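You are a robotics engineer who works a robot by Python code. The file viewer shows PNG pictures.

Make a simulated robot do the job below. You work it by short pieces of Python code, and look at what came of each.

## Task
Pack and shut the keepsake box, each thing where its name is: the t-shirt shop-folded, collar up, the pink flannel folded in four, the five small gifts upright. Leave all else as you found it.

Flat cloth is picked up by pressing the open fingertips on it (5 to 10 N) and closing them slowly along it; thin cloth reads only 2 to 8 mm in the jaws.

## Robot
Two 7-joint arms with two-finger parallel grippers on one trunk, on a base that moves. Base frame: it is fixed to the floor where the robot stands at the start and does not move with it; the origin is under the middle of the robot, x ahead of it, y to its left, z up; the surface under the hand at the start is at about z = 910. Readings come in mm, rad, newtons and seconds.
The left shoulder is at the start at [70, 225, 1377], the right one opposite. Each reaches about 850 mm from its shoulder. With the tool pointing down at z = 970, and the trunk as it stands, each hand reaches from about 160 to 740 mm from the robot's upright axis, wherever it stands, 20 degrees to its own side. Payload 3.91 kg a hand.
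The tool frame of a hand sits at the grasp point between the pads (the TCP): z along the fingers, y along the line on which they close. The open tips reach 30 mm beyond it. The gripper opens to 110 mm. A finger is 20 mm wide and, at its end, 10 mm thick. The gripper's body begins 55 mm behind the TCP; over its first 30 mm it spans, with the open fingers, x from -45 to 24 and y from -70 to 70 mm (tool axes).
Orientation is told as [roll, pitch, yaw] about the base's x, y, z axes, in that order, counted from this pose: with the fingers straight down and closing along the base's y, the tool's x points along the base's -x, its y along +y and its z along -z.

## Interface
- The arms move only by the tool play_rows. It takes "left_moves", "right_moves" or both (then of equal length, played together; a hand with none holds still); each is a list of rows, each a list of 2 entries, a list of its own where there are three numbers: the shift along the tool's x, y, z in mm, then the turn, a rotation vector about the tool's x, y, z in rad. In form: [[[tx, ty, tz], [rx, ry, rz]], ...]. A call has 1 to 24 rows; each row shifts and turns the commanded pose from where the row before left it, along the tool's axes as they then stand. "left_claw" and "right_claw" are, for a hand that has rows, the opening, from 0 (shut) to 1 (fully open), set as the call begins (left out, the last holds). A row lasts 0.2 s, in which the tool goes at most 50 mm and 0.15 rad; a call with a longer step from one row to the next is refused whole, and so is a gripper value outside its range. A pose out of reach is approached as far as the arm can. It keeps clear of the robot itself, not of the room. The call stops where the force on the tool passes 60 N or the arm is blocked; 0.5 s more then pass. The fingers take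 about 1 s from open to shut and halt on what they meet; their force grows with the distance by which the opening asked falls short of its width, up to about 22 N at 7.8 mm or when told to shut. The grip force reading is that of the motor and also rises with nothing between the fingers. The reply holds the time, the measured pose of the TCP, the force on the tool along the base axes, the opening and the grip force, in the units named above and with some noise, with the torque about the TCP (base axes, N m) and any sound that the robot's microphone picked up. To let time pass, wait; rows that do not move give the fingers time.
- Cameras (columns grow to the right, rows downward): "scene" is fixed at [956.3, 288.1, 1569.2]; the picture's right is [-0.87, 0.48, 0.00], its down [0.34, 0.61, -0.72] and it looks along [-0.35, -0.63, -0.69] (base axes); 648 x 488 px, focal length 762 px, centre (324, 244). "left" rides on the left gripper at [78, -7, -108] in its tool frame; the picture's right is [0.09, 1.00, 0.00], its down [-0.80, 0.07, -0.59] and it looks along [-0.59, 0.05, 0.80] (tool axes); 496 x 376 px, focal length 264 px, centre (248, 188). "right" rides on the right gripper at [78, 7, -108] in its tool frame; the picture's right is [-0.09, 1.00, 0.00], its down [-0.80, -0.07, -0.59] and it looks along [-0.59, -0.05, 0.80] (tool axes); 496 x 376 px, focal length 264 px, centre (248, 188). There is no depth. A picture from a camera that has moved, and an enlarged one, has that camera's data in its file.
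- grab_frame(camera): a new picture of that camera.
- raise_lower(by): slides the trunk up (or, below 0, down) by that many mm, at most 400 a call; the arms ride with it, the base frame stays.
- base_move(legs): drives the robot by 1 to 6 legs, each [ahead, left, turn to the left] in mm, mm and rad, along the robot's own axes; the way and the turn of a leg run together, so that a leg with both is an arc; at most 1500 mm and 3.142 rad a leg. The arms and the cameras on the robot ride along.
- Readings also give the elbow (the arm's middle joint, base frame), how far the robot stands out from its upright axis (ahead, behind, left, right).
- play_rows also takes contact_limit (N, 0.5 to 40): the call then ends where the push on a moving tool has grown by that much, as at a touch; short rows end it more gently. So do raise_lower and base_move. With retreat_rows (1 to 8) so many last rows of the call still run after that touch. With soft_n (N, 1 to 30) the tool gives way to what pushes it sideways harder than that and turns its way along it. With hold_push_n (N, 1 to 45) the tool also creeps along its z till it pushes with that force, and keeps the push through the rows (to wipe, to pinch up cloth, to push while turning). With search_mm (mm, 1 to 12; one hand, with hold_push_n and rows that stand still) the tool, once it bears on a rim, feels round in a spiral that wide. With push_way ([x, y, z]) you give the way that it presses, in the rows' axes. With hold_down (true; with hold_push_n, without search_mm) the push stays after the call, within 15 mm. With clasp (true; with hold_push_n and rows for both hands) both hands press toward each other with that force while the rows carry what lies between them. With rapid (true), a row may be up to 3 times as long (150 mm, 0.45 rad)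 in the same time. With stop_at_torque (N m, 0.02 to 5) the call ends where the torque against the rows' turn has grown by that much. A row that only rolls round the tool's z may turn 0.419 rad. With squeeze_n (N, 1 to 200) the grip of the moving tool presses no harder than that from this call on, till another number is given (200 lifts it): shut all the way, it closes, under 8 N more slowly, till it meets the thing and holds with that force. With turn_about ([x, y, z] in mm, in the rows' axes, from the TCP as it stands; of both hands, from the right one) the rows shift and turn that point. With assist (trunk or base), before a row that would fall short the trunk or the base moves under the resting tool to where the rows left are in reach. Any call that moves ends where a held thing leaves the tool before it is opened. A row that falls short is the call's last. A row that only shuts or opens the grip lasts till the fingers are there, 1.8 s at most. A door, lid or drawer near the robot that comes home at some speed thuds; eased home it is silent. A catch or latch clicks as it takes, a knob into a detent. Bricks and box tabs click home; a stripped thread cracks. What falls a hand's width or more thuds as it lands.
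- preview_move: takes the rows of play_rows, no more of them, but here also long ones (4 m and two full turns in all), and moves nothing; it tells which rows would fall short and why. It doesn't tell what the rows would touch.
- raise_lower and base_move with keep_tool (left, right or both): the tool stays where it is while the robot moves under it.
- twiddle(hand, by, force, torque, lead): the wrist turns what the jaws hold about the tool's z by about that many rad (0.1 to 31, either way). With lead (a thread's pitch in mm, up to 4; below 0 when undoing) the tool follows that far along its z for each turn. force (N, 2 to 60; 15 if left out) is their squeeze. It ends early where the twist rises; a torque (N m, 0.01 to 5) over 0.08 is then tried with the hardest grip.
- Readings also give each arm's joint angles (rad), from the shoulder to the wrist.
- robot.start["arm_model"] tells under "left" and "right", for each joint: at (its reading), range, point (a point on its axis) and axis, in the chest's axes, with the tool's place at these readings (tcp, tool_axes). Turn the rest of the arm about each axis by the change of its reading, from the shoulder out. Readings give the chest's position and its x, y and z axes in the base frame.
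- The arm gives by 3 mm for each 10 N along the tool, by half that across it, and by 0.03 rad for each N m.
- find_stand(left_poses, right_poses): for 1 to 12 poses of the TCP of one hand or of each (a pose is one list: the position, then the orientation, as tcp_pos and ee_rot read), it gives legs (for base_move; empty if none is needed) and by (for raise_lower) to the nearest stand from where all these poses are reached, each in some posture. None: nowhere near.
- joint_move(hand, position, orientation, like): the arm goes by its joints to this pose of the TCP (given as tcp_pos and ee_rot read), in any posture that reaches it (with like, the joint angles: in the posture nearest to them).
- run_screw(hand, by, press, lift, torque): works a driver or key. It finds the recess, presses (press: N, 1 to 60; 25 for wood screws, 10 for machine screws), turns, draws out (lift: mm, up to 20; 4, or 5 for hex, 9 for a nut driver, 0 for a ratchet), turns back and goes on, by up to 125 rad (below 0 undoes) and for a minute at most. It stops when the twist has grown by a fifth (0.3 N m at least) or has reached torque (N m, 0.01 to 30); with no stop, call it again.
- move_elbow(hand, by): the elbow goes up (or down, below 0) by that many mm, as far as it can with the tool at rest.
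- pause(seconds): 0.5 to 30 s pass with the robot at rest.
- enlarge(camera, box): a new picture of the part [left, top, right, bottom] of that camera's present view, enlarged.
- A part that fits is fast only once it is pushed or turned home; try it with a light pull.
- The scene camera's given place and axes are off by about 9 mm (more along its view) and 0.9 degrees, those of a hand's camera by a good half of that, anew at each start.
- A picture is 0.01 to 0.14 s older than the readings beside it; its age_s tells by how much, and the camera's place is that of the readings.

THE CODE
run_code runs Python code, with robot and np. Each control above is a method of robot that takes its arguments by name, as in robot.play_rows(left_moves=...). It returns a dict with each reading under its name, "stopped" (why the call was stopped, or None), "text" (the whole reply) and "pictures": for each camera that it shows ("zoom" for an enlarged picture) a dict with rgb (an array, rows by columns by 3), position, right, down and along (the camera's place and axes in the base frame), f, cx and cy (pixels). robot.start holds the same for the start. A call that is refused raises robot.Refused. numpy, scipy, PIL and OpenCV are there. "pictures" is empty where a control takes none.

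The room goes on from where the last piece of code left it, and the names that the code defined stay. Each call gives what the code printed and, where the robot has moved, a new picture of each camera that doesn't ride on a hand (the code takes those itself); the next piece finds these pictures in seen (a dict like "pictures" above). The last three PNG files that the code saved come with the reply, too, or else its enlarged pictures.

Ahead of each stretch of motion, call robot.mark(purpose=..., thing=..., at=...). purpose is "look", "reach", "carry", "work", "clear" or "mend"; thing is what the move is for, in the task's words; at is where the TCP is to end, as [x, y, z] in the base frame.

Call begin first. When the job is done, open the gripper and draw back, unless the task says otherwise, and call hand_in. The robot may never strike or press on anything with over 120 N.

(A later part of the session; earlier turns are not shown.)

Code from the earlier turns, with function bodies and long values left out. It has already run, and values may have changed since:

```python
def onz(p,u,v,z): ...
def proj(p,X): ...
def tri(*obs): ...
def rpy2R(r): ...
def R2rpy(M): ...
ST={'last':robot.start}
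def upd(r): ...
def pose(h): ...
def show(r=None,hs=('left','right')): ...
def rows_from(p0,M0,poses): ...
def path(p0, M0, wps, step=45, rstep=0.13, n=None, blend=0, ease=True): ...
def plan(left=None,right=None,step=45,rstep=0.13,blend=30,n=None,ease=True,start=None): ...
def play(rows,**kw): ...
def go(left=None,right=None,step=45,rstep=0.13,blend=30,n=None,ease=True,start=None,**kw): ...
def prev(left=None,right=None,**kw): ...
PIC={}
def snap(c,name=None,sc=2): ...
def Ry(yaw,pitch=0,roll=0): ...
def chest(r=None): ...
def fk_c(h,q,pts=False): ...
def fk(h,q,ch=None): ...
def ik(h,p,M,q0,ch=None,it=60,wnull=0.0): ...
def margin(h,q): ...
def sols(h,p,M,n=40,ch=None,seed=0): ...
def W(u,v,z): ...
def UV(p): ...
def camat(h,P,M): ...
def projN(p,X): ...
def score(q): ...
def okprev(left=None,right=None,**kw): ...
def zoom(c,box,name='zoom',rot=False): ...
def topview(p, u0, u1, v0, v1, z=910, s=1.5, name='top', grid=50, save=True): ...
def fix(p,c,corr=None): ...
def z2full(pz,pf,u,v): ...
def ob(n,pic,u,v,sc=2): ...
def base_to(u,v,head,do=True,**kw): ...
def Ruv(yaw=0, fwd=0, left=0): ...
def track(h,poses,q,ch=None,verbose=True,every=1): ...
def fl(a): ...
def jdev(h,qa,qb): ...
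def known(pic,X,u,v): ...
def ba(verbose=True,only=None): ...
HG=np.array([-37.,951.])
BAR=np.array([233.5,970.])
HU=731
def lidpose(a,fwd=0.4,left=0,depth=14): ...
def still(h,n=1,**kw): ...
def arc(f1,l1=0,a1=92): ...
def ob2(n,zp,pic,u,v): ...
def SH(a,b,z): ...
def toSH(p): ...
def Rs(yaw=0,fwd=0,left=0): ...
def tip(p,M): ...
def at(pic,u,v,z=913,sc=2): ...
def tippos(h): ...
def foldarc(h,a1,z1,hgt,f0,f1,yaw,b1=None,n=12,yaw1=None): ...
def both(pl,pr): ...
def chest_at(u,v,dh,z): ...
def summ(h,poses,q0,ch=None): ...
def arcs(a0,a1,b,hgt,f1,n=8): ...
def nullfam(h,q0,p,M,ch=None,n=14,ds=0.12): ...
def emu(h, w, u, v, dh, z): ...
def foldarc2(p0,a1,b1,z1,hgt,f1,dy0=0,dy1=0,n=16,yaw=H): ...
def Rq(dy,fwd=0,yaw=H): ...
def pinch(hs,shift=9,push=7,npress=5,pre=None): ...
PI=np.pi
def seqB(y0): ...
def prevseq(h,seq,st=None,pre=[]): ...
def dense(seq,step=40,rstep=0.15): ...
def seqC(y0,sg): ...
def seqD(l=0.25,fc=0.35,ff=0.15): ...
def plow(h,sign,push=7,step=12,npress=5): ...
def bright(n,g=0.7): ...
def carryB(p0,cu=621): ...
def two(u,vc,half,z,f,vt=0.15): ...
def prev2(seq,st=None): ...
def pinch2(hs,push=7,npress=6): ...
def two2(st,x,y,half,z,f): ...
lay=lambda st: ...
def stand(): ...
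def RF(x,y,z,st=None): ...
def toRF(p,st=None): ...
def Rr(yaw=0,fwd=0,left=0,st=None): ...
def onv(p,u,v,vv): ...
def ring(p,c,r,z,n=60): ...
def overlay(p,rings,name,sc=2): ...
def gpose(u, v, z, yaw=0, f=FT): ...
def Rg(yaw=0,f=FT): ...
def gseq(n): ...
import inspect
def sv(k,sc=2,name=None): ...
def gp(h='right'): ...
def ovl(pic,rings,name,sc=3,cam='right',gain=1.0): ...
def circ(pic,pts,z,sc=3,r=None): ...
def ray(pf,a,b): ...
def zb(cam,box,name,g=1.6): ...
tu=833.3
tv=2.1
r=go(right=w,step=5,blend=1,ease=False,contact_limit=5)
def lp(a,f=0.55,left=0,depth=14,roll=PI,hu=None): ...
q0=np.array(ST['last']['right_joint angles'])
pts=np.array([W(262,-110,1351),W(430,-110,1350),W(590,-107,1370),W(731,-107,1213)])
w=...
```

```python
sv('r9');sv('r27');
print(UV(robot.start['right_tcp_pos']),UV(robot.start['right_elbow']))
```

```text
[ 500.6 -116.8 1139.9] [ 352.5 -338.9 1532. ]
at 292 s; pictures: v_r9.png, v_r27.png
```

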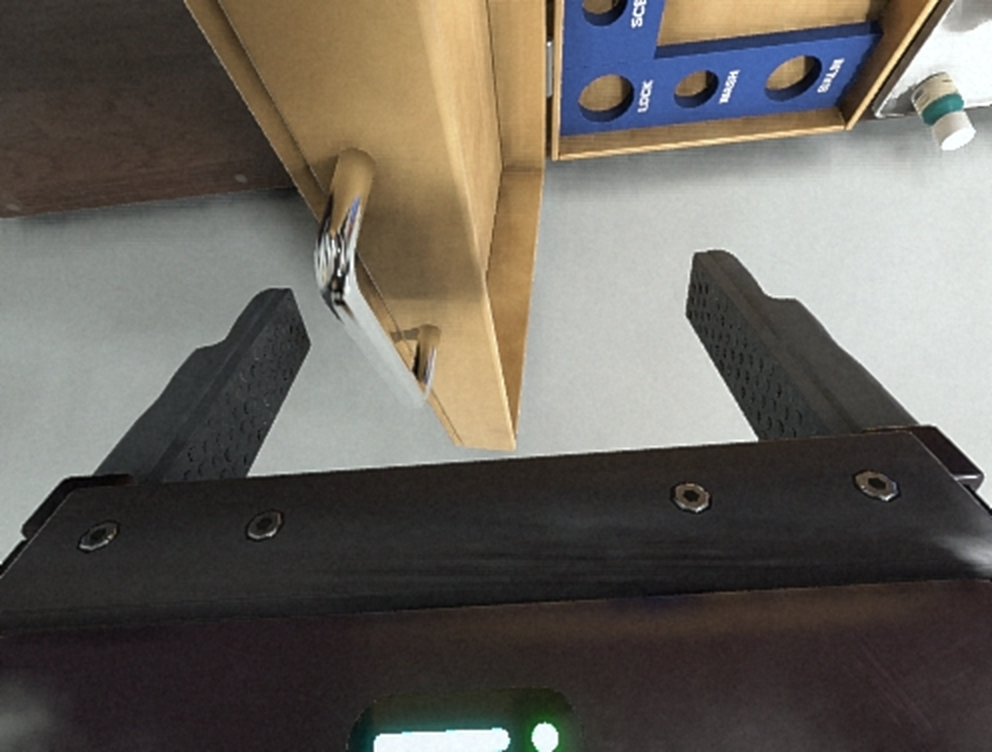

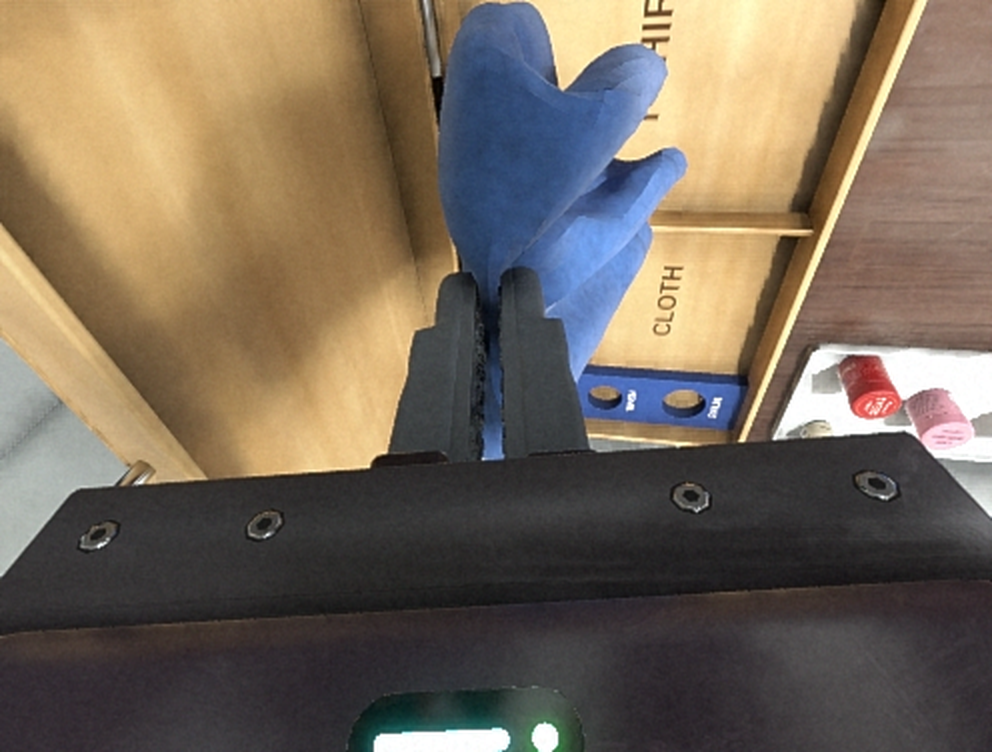

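```python
HG=np.array([-38,949.5]);BAR=np.array([235.0,970.0])
robot.mark(purpose='clear',thing='SCENT gift (teal bottle)',at=fl(gpose(830,12,1015,-1.1,.62)[0]))
r=still('right',1,right_claw=34/110);show(r,('right',))
P,M=lp(np.radians(101),0.75);print(UV(P))
D=lambda du,dv,dz: W(du,dv,dz)-W(0,0,0)
w=[gpose(832,5,1005,-1.1,.62),gpose(815,30,1060,-.85,.66),gpose(775,35,1160,-.35,.75),(P+D(0,85,40),M),(P+D(-4,0,38),M)]
if okprev(right=w):
    robot.mark(purpose='reach',thing='keepsake box lid handle',at=fl(P))
    r=go(right=w,step=34,blend=30);show(r,('right',));print(UV(pose('right')[0]))
    snap('right','r65');snap('scene','s65')
```

```text
t 292.9 stopped: None base [211.5, 294.6, 0.162] trunk [-832.0, 108.0]
  right [777.6, -287.0, 979.8] [0.004, 0.621, 1.677] F [0.6, -1.3, -0.2] gap 34.0 gf 0.0 q [1.435, 1.15, -1.847, 1.054, -1.19, -0.478, -0.003] el [494.0, -157.0, 1313.0]
[ 720.1 -110.2 1225.3]
every row is in reach
t 296.2 stopped: None base [211.5, 294.6, 0.162] trunk [-832.0, 108.0]
  right [627.2, -360.1, 1263.4] [-0.003, 0.752, 2.77] F [2.3, -0.7, -0.5] gap 34.0 gf 0.1 q [1.562, 2.154, -1.164, 1.686, -1.213, 0.0, -1.496] el [210.0, -198.0, 1347.0]
[ 714.8 -110.4 1263.4]
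at 296 s; pictures: scene, r65.png, s65.png
```

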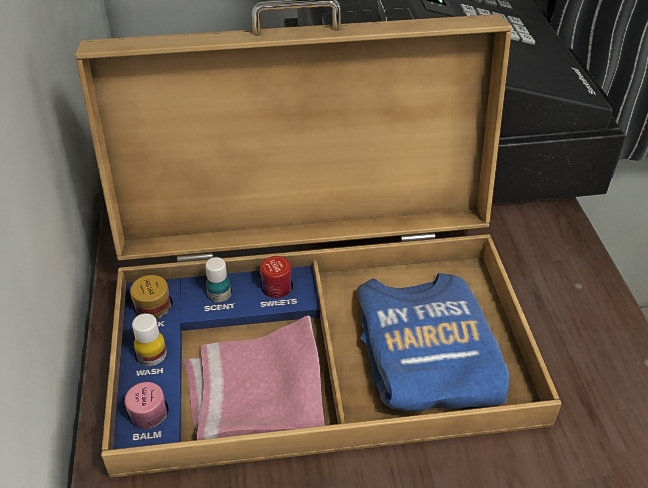

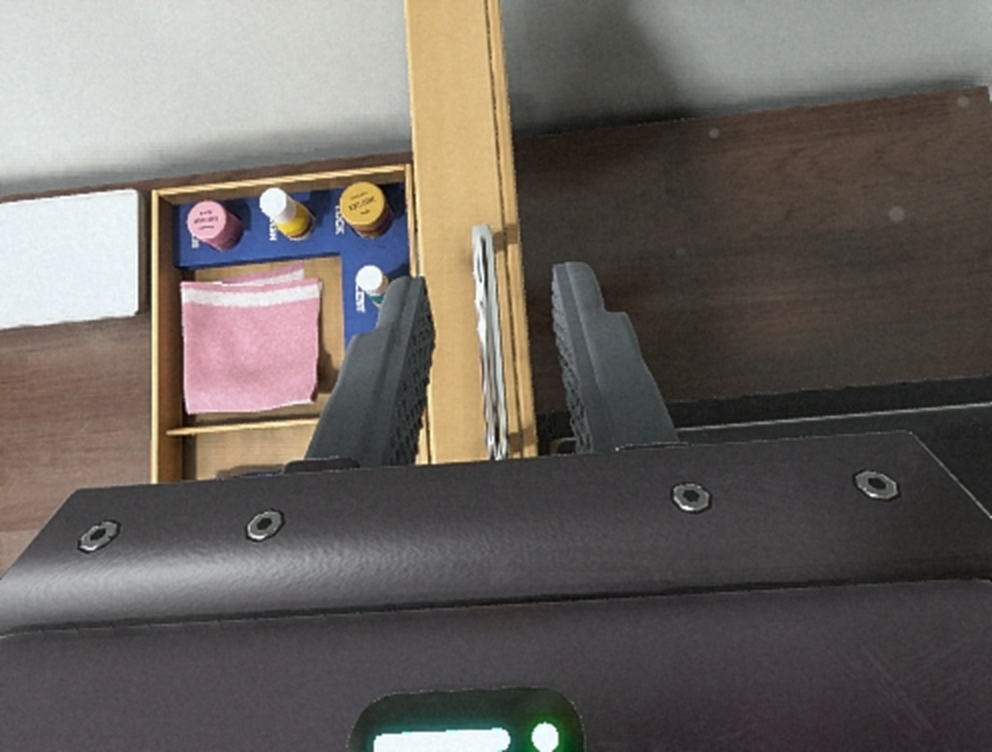

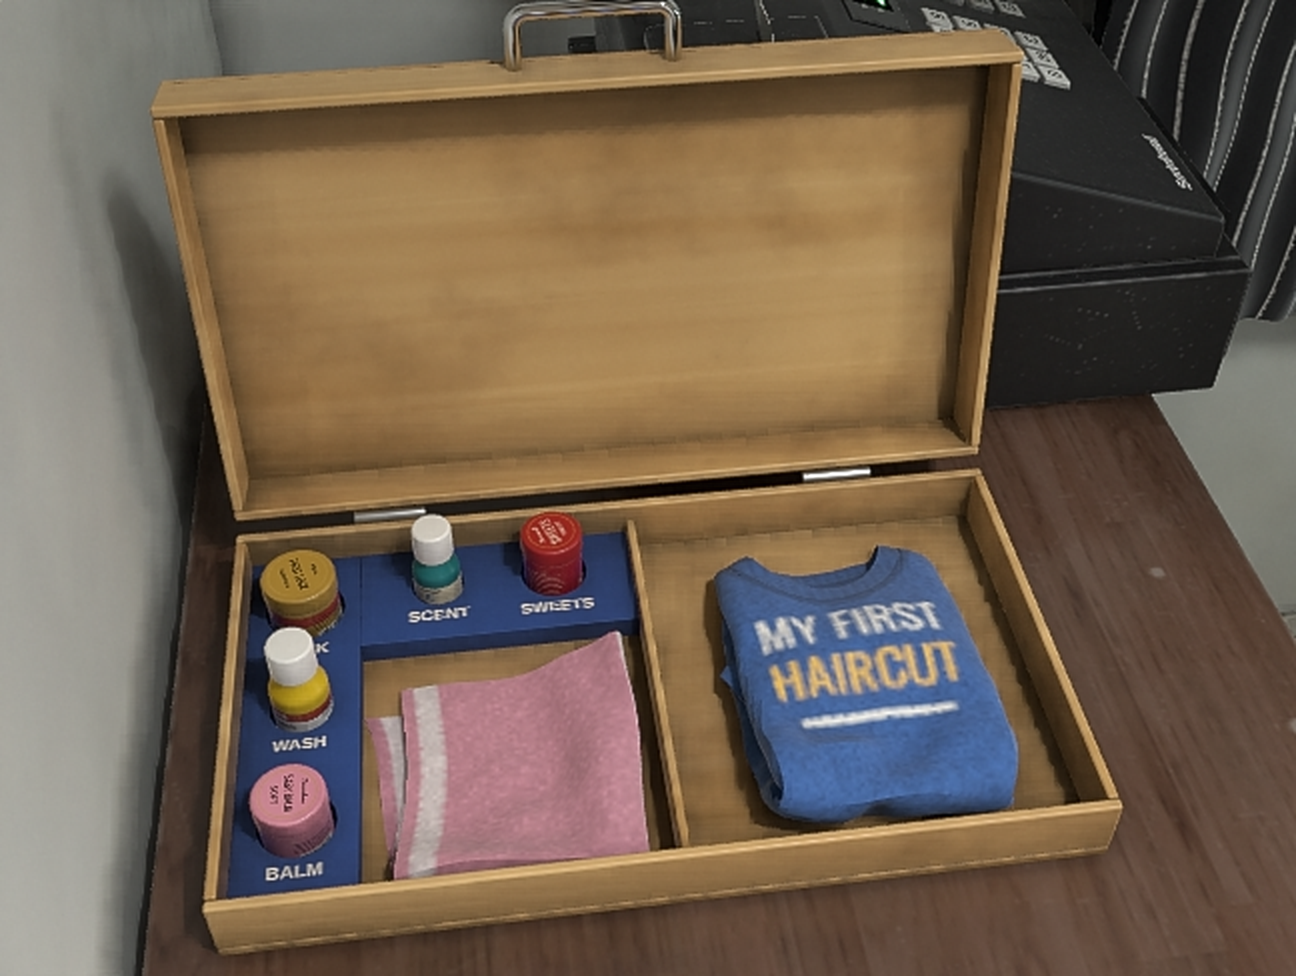

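```python
zb('right',[70,80,230,225],'rz8',1.0)
zoom('scene',[160,280,360,450],'sz5')
zb('right',[200,100,290,240],'rz9',1.0)
```

```text
rz8 (376, 496, 3)
sz5 (488, 648, 3)
rz9 (376, 496, 3)
at 296 s; pictures: rz8.png, sz5.png, rz9.png
```

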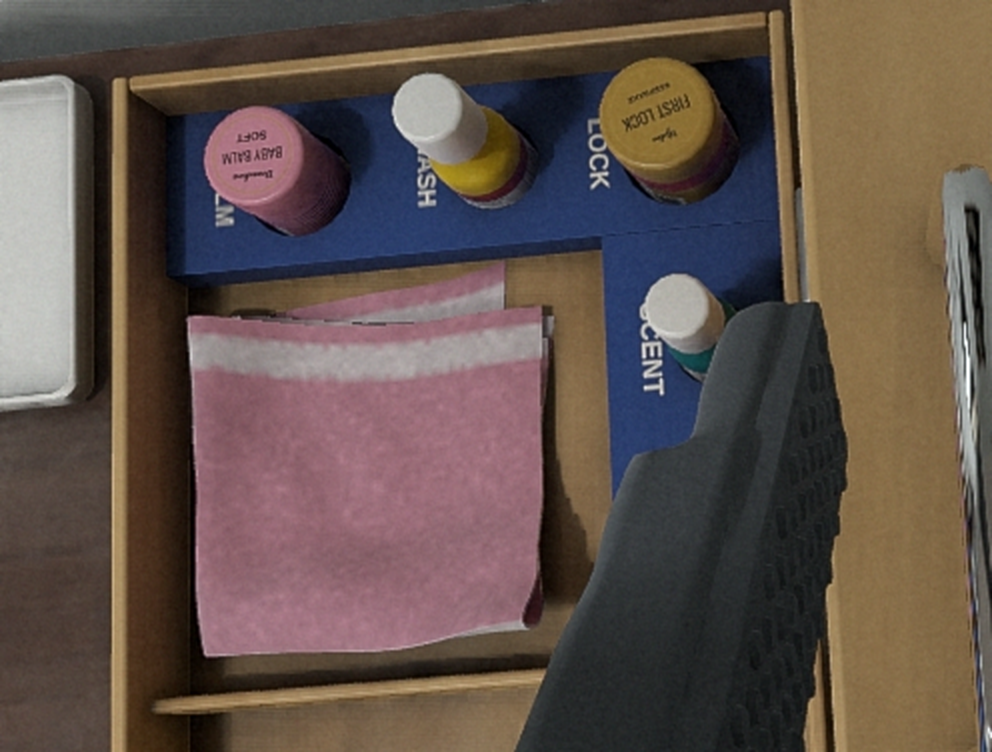

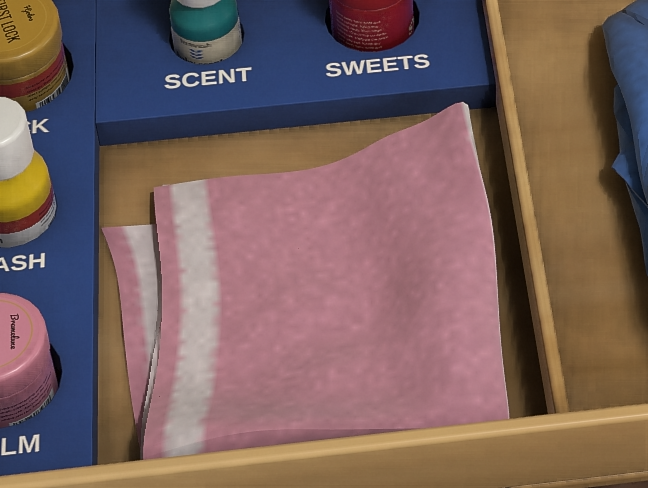

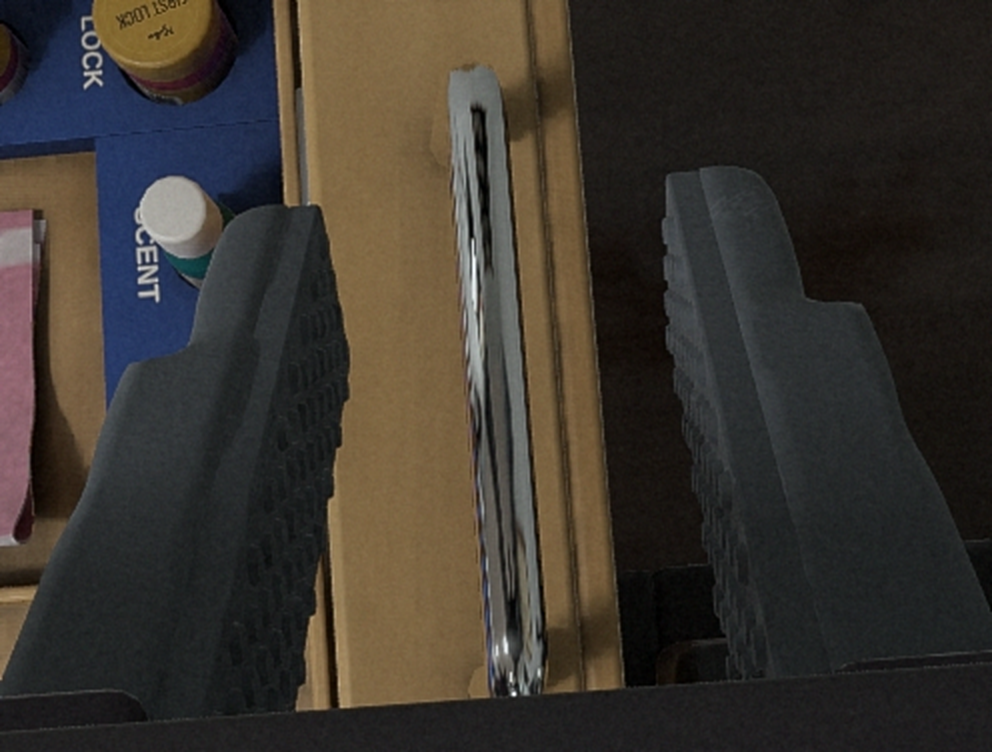

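```python
def tri2(a):
    A=np.zeros((3,3));b=np.zeros(3)
    for pic,x,y,sc in a:
        o,d=ray(fix(PIC[pic],{'l':'left','r':'right','s':'scene'}[pic[0]]),x/sc,y/sc);d=d/np.linalg.norm(d);N=np.eye(3)-np.outer(d,d);A+=N;b+=N@o
    return UV(np.linalg.solve(A,b))
print('flannel corner',tri2([('sz5',465,102,1),('rz8',530,627,2)]))
for z in (1208,1213,1218): print(z,[UV(at('rz9',*p,z)) for p in ((474,68),(478,130),(495,380),(516,640),(516,694))])
print('bar',tri2([('s65',590,7,2),('rz9',494,370,2)]))
print('far corner r9/rz9',tri2([('r9',425,395,2),('rz9',475,85,2)]),'near',tri2([('r9',335,280,2),('rz9',516,672,2)]))
print('lid front wall edges',UV(at('rz9',320,400,1190)),UV(at('rz9',597,400,1182)))
```

```text
flannel corner [739.8  64.7 948.9]
1208 [array([ 774.3, -105.7, 1208. ]), array([ 765.7, -105.7, 1208. ]), array([ 731.9, -105.6, 1208. ]), array([ 698.1, -106. , 1208. ]), array([ 691.3, -105.5, 1208. ])]
1213 [array([ 772.2, -106. , 1213. ]), array([ 763.8, -106. , 1213. ]), array([ 730.9, -105.9, 1213. ]), array([ 698.1, -106.3, 1213. ]), array([ 691.5, -105.8, 1213. ])]
1218 [array([ 770.1, -106.3, 1218. ]), array([ 762. , -106.3, 1218. ]), array([ 730. , -106.2, 1218. ]), array([ 698.1, -106.6, 1218. ]), array([ 691.7, -106.1, 1218. ])]
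bar [ 731.4 -105.9 1214.7]
far corner r9/rz9 [ 771.3 -105.6 1209.8] near [ 693.8 -106.9 1212.7]
lid front wall edges [ 734.3  -79.1 1190. ] [ 732.4 -118.9 1182. ]
at 296 s; pictures: none, as the robot has not moved
```

```python
print('top layer far corner',tri2([('sz5',155,187,1),('rz8',541,308,2)]))
print('bottom layer corner',tri2([('sz5',103,228,1),('rz8',504,262,2)]))
print('raised',tri2([('sz5',465,102,1),('rz8',528,628,2)]))
print('stripe',tri2([('sz5',206,180,1),('rz8',541,358,2)]))
ks=[]
for k,p in PIC.items():
    try:
        c=W(745,70,935);uv,w=projN(p,np.array([c]))
        h,wd=p['rgb'].shape[:2]
        if w[0]>0 and 10<uv[0,0]<wd-10 and 10<uv[0,1]<h-10:
            d=c-np.array(p['position']);ks.append((k,uv[0].round().tolist(),round(float(p['f']/np.linalg.norm(d)),2),round(np.degrees(np.arcsin(-d[2]/np.linalg.norm(d))))))
    except Exception as e: pass
print(ks[-25:])
snap('left','l65')
zoom('scene',[270,295,340,365],'sz6')
zb('right',[135,175,175,215],'rz10',1.2)
```

```text
top layer far corner [856.2  68.2 922.4]
bottom layer corner [875.5  82.5 919.5]
raised [739.7  65.2 949.4]
stripe [837.4  68.3 923.7]
[('l41', [293.0, 363.0], 0.28, 15), ('l43', [239.0, 334.0], 0.32, 17), ('l44', [239.0, 334.0], 0.32, 17), ('l45', [239.0, 334.0], 0.32, 17), ('r46', [247.0, 10.0], 1.07, 79), ('s46', [295.0, 316.0], 0.91, 49), ('r47', [296.0, 43.0], 1.16, 79), ('r48', [82.0, 70.0], 1.35, 34), ('r49', [344.0, 33.0], 1.01, 85), ('s49', [295.0, 316.0], 0.91, 49), ('r50', [78.0, 55.0], 1.31, 35), ('s51', [295.0, 316.0], 0.91, 49), ('s52', [295.0, 316.0], 0.91, 49), ('s53', [295.0, 316.0], 0.91, 49), ('l53', [194.0, 365.0], 0.28, 15), ('r56', [306.0, 337.0], 0.95, 52), ('s56', [295.0, 316.0], 0.91, 49), ('r62', [285.0, 192.0], 1.28, 73), ('s63', [295.0, 316.0], 0.91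, 49), ('r64', [345.0, 255.0], 1.17, 68), ('r65', [158.0, 199.0], 0.53, 67), ('s65', [295.0, 316.0], 0.91, 49), ('rz8', [269.0, 309.0], 1.37, 67), ('sz5', [425.0, 104.0], 2.62, 49), ('rz9', [15.0, 266.0], 1.42, 67)]
sz6 (488, 648, 3)
rz10 (376, 496, 3)
at 296 s; pictures: l65.png, sz6.png, rz10.png
```

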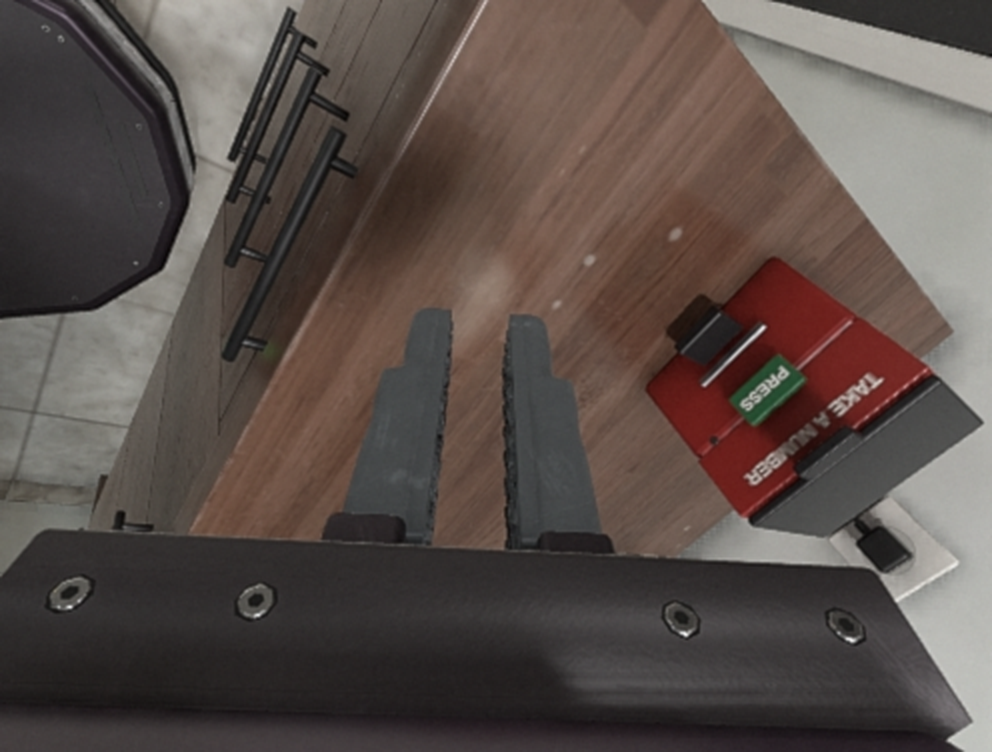

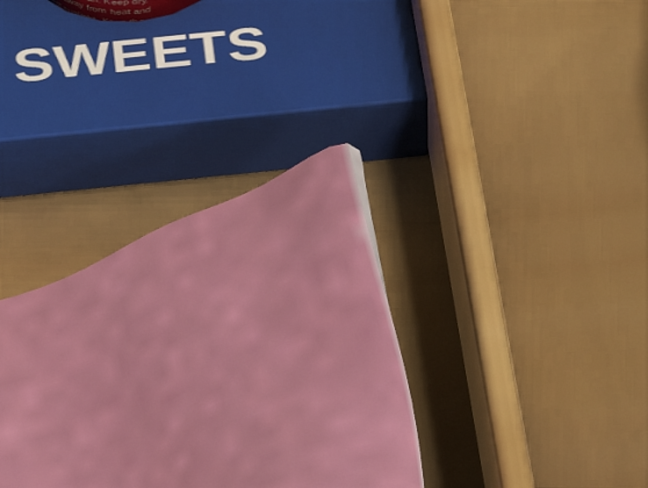

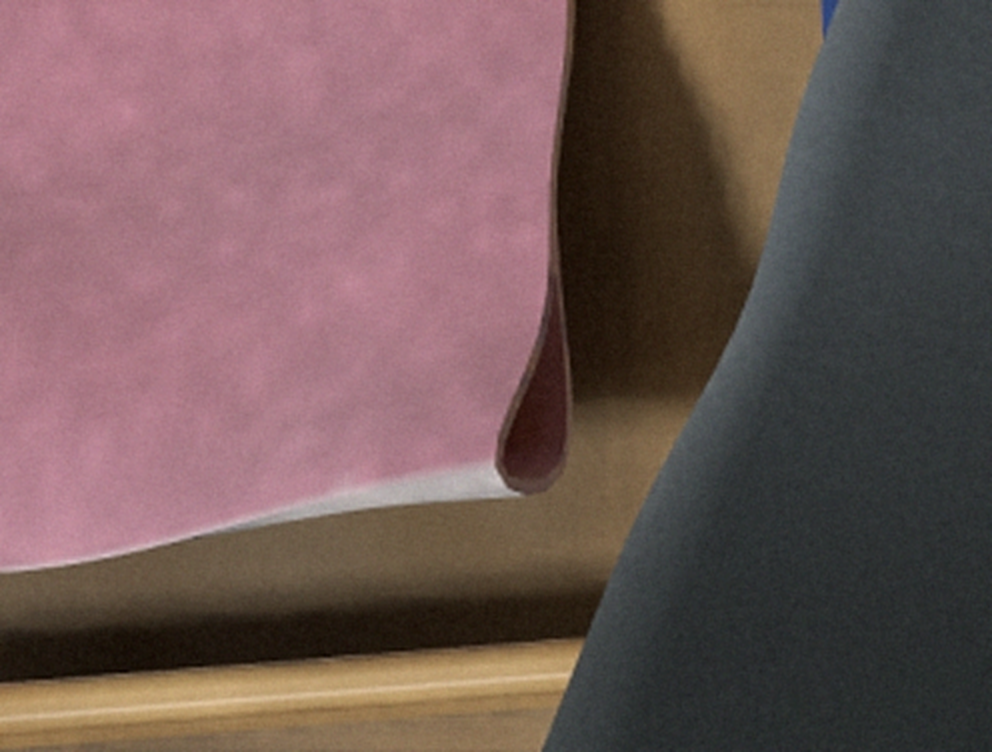

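```python
RB=np.hypot(-106-HG[0],1213.5-HG[1]);a0=np.arcsin((970-HG[1])/RB);BAR=HG+RB*np.array([np.cos(a0),np.sin(a0)]);AO=np.arctan2(1213.5-HG[1],-106-HG[0])-a0
print(RB,BAR,np.degrees(AO))
P,M=lp(AO,0.75);P=P+D(0,-0.9,0);print(UV(P))
w=[(P+D(-2,0,18),M),(P,M)]
if okprev(right=w):
    r=go(right=w,step=14,blend=6,right_claw=22/110);show(r,('right',));print(UV(pose('right')[0]))
    zb('right',[200,100,290,240],'rz9',1.0);zoom('scene',[230,0,370,80],'sz6')
```

```text
272.6169473822198 [233.8 970. ] 100.131489253536
[ 720.1 -106.9 1225.2]
every row is in reach
t 297.4 stopped: None base [211.5, 294.6, 0.162] trunk [-832.0, 108.0]
  right [633.5, -359.4, 1224.7] [-0.004, 0.749, 2.768] F [1.3, -0.5, 1.9] gap 22.0 gf 0.2 q [1.574, 2.173, -1.299, 1.716, -1.094, -0.017, -1.494] el [205.0, -196.0, 1343.0]
[ 720.4 -107.4 1224.7]
rz9 (376, 496, 3)
sz6 (488, 648, 3)
at 297 s; pictures: scene, rz9.png, sz6.png
```

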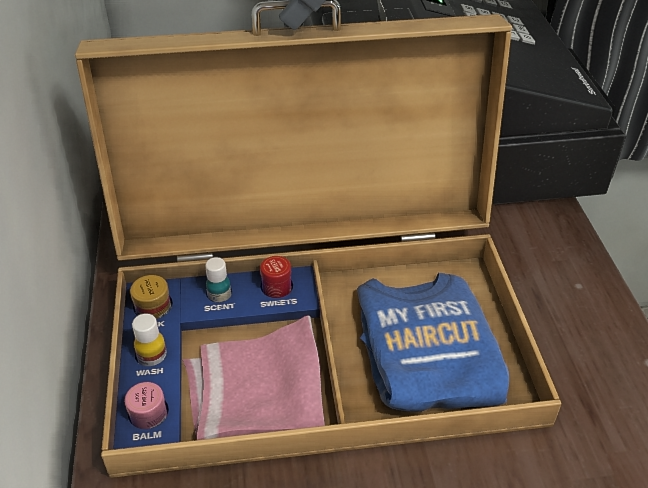

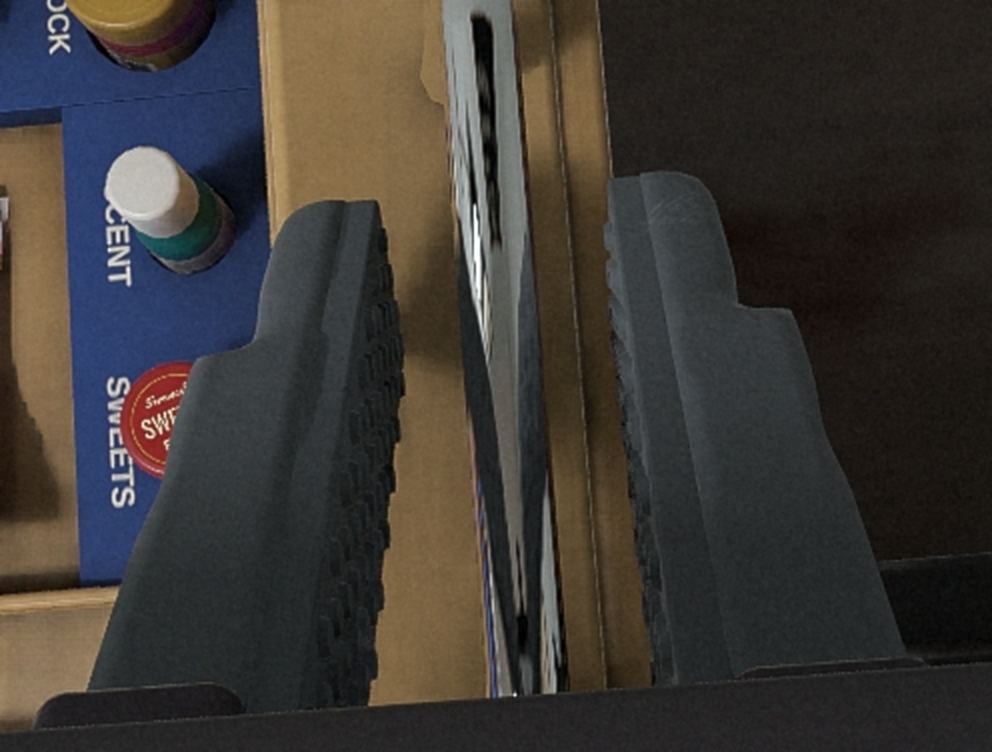

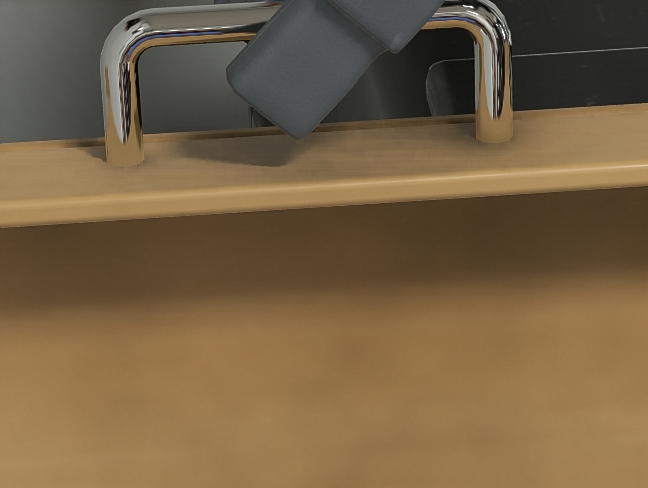

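```python
r=still('right',1,right_claw=0);show(r,('right',))
def arcp(a):
    P,M=lp(a,0.55+0.2*min(1,max(a,0)/np.radians(75)));return P+D(0,-0.9,-0.3),M
print(UV(pose('right')[0]),UV(arcp(AO)[0]))
w=[arcp(a) for a in np.linspace(AO,np.radians(4),33)[1:]]
if 4<r['right_finger_gap']<10 and okprev(right=w,step=26,blend=2):
    robot.mark(purpose='work',thing='keepsake box lid',at=fl(arcp(0)[0]))
    r=go(right=w,step=26,blend=2);show(r,('right',));print(UV(pose('right')[0]),UV(w[-1][0]))
    print([l for l in r['text'].split('\n') if 'sound' in l or 'heard' in l])
    snap('right','r66');snap('scene','s66')
```

```text
t 298.2 stopped: None base [211.5, 294.6, 0.162] trunk [-832.0, 108.0]
  right [633.3, -359.4, 1225.6] [-0.005, 0.747, 2.768] F [2.1, 0.1, 0.9] gap 7.5 gf 22.2 q [1.573, 2.173, -1.295, 1.714, -1.098, -0.016, -1.494] el [205.0, -196.0, 1343.0]
[ 720.2 -107.5 1225.6] [ 720.1 -106.9 1224.9]
every row is in reach
t 302.5 stopped: None base [211.5, 294.6, 0.162] trunk [-832.0, 108.0]
  right [757.0, -44.0, 1000.6] [0.005, 0.56, 2.786] F [1.0, 1.6, -1.1] gap 7.8 gf 21.3 q [1.176, 1.407, -1.501, 1.932, -0.941, -0.635, -0.696] el [425.0, -195.0, 1313.0]
[ 722.1  231.3 1000.6] [ 722.5  230.9 1002.2]
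[]
at 302 s; pictures: scene, r66.png, s66.png
```

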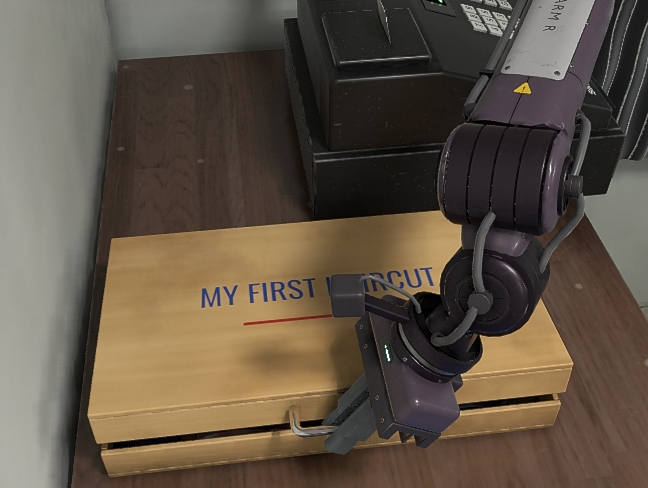

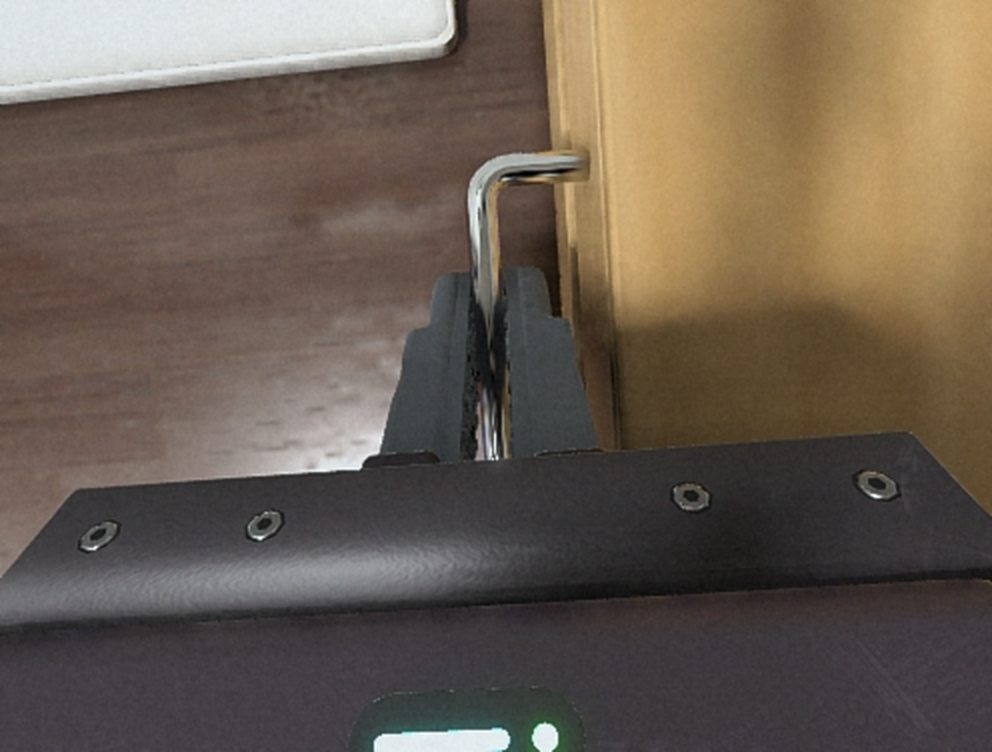

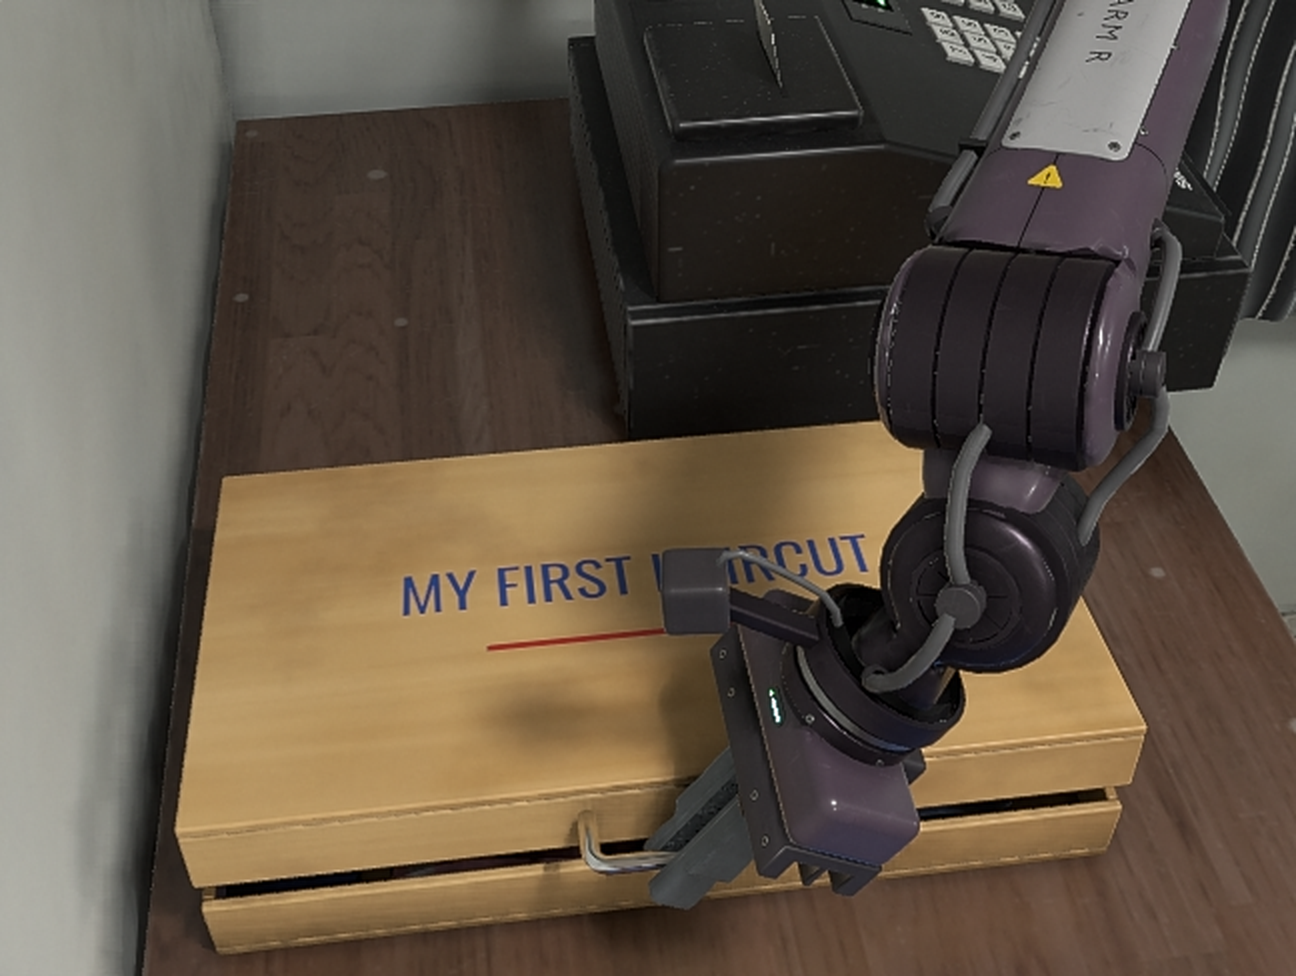

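```python
w=[arcp(np.radians(a)) for a in (2,0,-0.9)]
r=go(right=w,step=4,blend=1,ease=False,contact_limit=6);show(r,('right',));print(UV(pose('right')[0]),UV(arcp(0)[0]))
print(r['text'][:300])
zoom('scene',[70,370,330,488],'sz6');snap('scene','s67');snap('right','r67')
```

```text
STOP stopped in row 6 (right hand): the force on the tool changed by as much as was asked; the commanded pose now lies on the row's line, as far along as the tool got
t 304.6 stopped: stopped in row 6 (right hand): the force on the tool changed by as much as was asked; the commanded pose now lies on the row's line, as far along as the tool got base [211.5, 294.6, 0.162] trunk [-834.0, 106.0]
  right [757.8, -42.2, 982.7] [-0.007, 0.55, 2.777] F [2.3, 1.2, -0.8] gap 7.8 gf 22.0 q [1.141, 1.389, -1.517, 1.901, -0.878, -0.63, -0.721] el [429.0, -193.0, 1309.0]
[722.2 233.2 982.7] [722.6 232.9 983.3]
clock: 304.6
left_tcp_pos: [600.2, 611.2, 1078.4]
left_ee_rot: [0.349, -0.094, -1.412]
left_wrist_force: [-1.5, 1.4, 0.9]
left_wrist_torque: [-0.01, -0.14, -0.1]
left_finger_gap: 14.5
left_grip_force: 0.2
left_joint angles: [-0.009, -0.028, 0.087, 2.297, 0.255, -1.955, -1.869]
left_elbow: [261.0, 52
sz6 (488, 648, 3)
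at 305 s; pictures: scene, sz6.png, s67.png, r67.png
```

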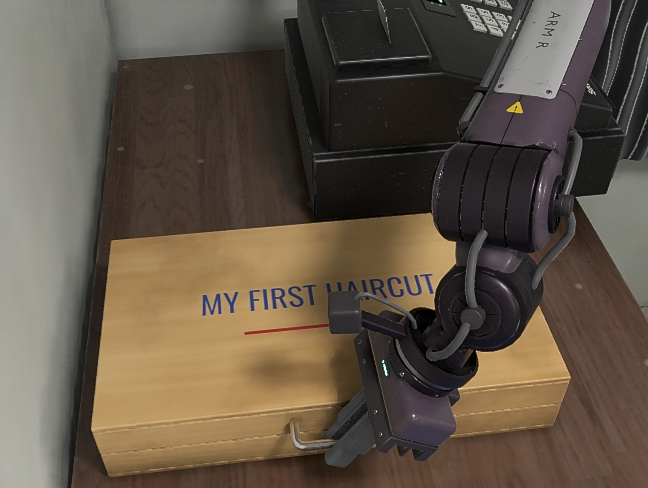

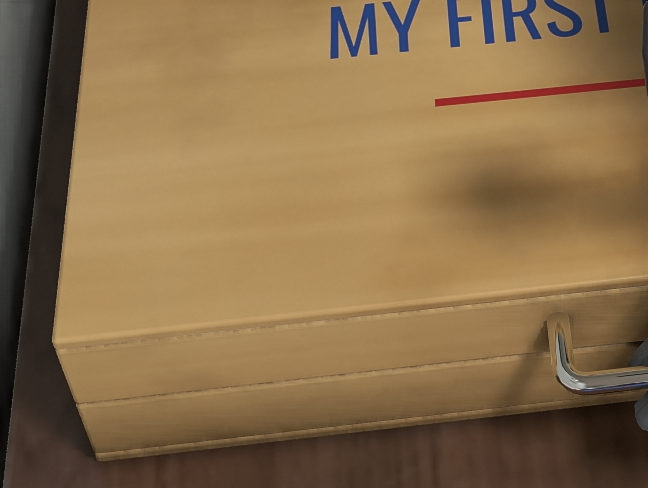

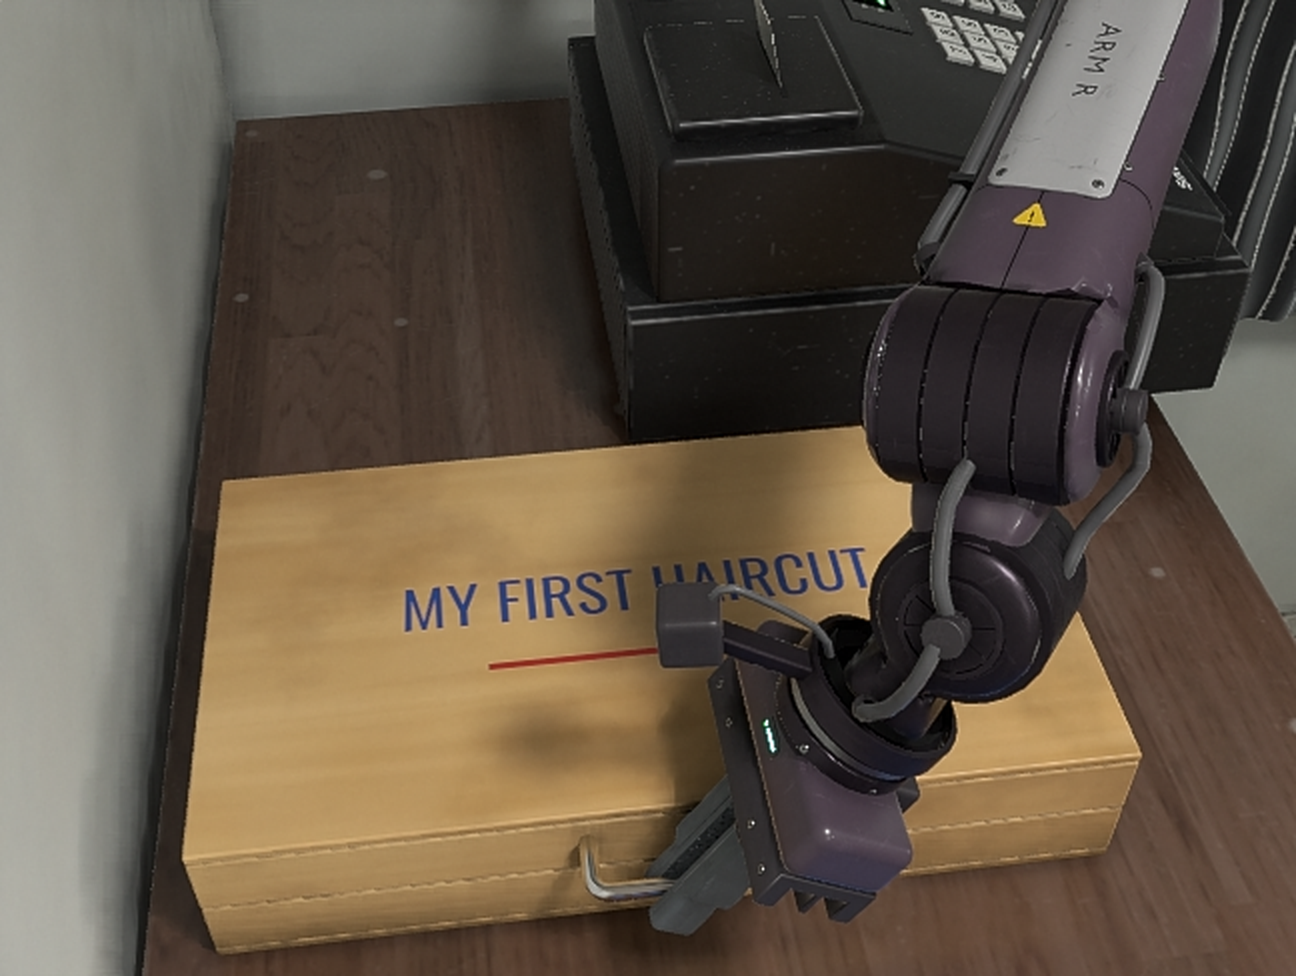

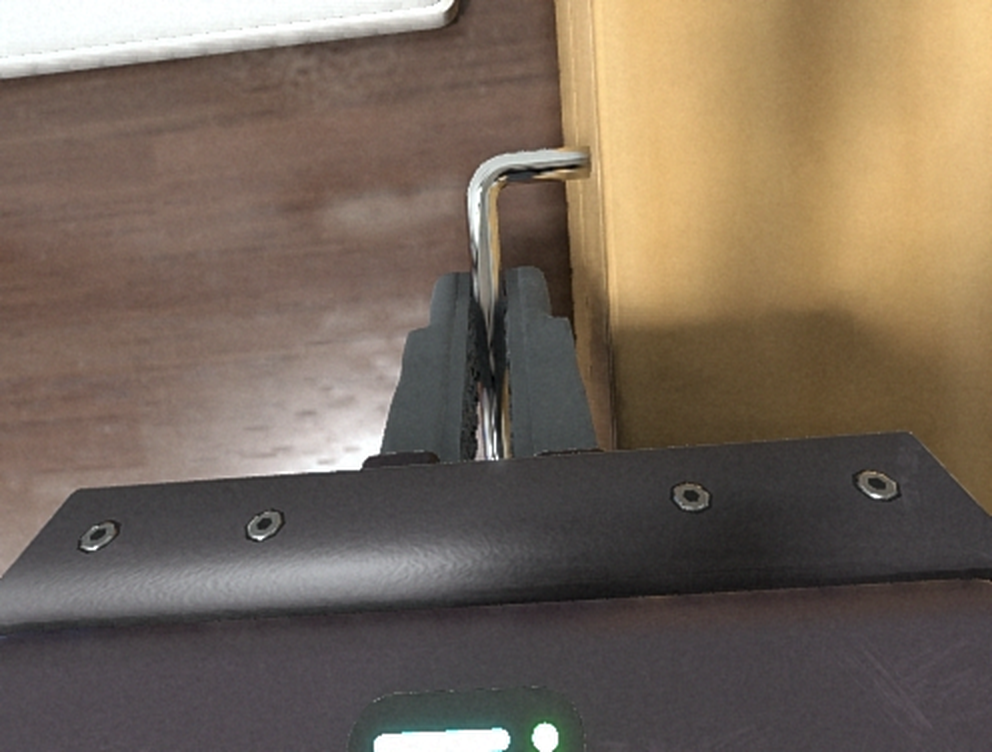

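```python
P,M=pose('right')
E=(W(600,330,1130),Ruv(PI,0.7,0))
w1=[(P-M[:,2]*20+D(0,0,10),M),(P-M[:,2]*45+D(0,3,30),M)]
print(prevseq('right',w1+[E]))
robot.mark(purpose='clear',thing='keepsake box lid',at=fl(E[0]))
r=still('right',1,right_claw=18/110);show(r,('right',))
if okprev(right=w1):
    r=go(right=w1,step=22,blend=10);show(r,('right',))
    if not r['stopped'] and okprev(right=[E]):
        rows=plan(None,[E],30,0.13,20,None,True,None)
        rows['left_moves']=[[[0,0,0],[0,0,0]]]*len(rows['right_moves'])
        r=play(rows,right_claw=1,left_claw=1);show(r)
snap('scene','s68');snap('right','r68');snap('left','l68')
```

```text
every row is in reach
t 305.7 stopped: None base [211.5, 294.6, 0.162] trunk [-834.0, 106.0]
  right [759.0, -42.9, 981.6] [-0.009, 0.548, 2.759] F [-0.3, -0.9, -0.9] gap 17.8 gf 0.1 q [1.141, 1.379, -1.513, 1.892, -0.89, -0.637, -0.698] el [432.0, -192.0, 1307.0]
every row is in reach
t 307.2 stopped: None base [211.5, 294.6, 0.162] trunk [-834.0, 106.0]
  right [736.3, -31.0, 1050.9] [-0.002, 0.552, 2.779] F [2.4, -0.6, -0.9] gap 17.8 gf 0.1 q [1.236, 1.452, -1.401, 2.066, -1.168, -0.602, -0.543] el [416.0, -199.0, 1324.0]
every row is in reach
t 309.2 stopped: None base [211.5, 294.6, 0.162] trunk [-834.0, 106.0]
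  left [599.6, 611.5, 1078.6] [0.351, -0.094, -1.412] F [-0.2, 1.2, -0.6] gap 109.5 gf 0.0 q [-0.01, -0.028, 0.087, 2.3, 0.257, -1.953, -1.871] el [261.0, 524.0, 1038.0]
  right [678.1, 92.8, 1130.5] [0.002, 0.7, 2.772] F [0.0, -0.6, -0.5] gap 109.8 gf 0.0 q [2.232, 0.869, -2.255, 2.419, -1.456, -0.483, 0.45] el [518.0, -105.0, 1455.0]
at 309 s; pictures: scene, s68.png, r68.png, l68.png
```

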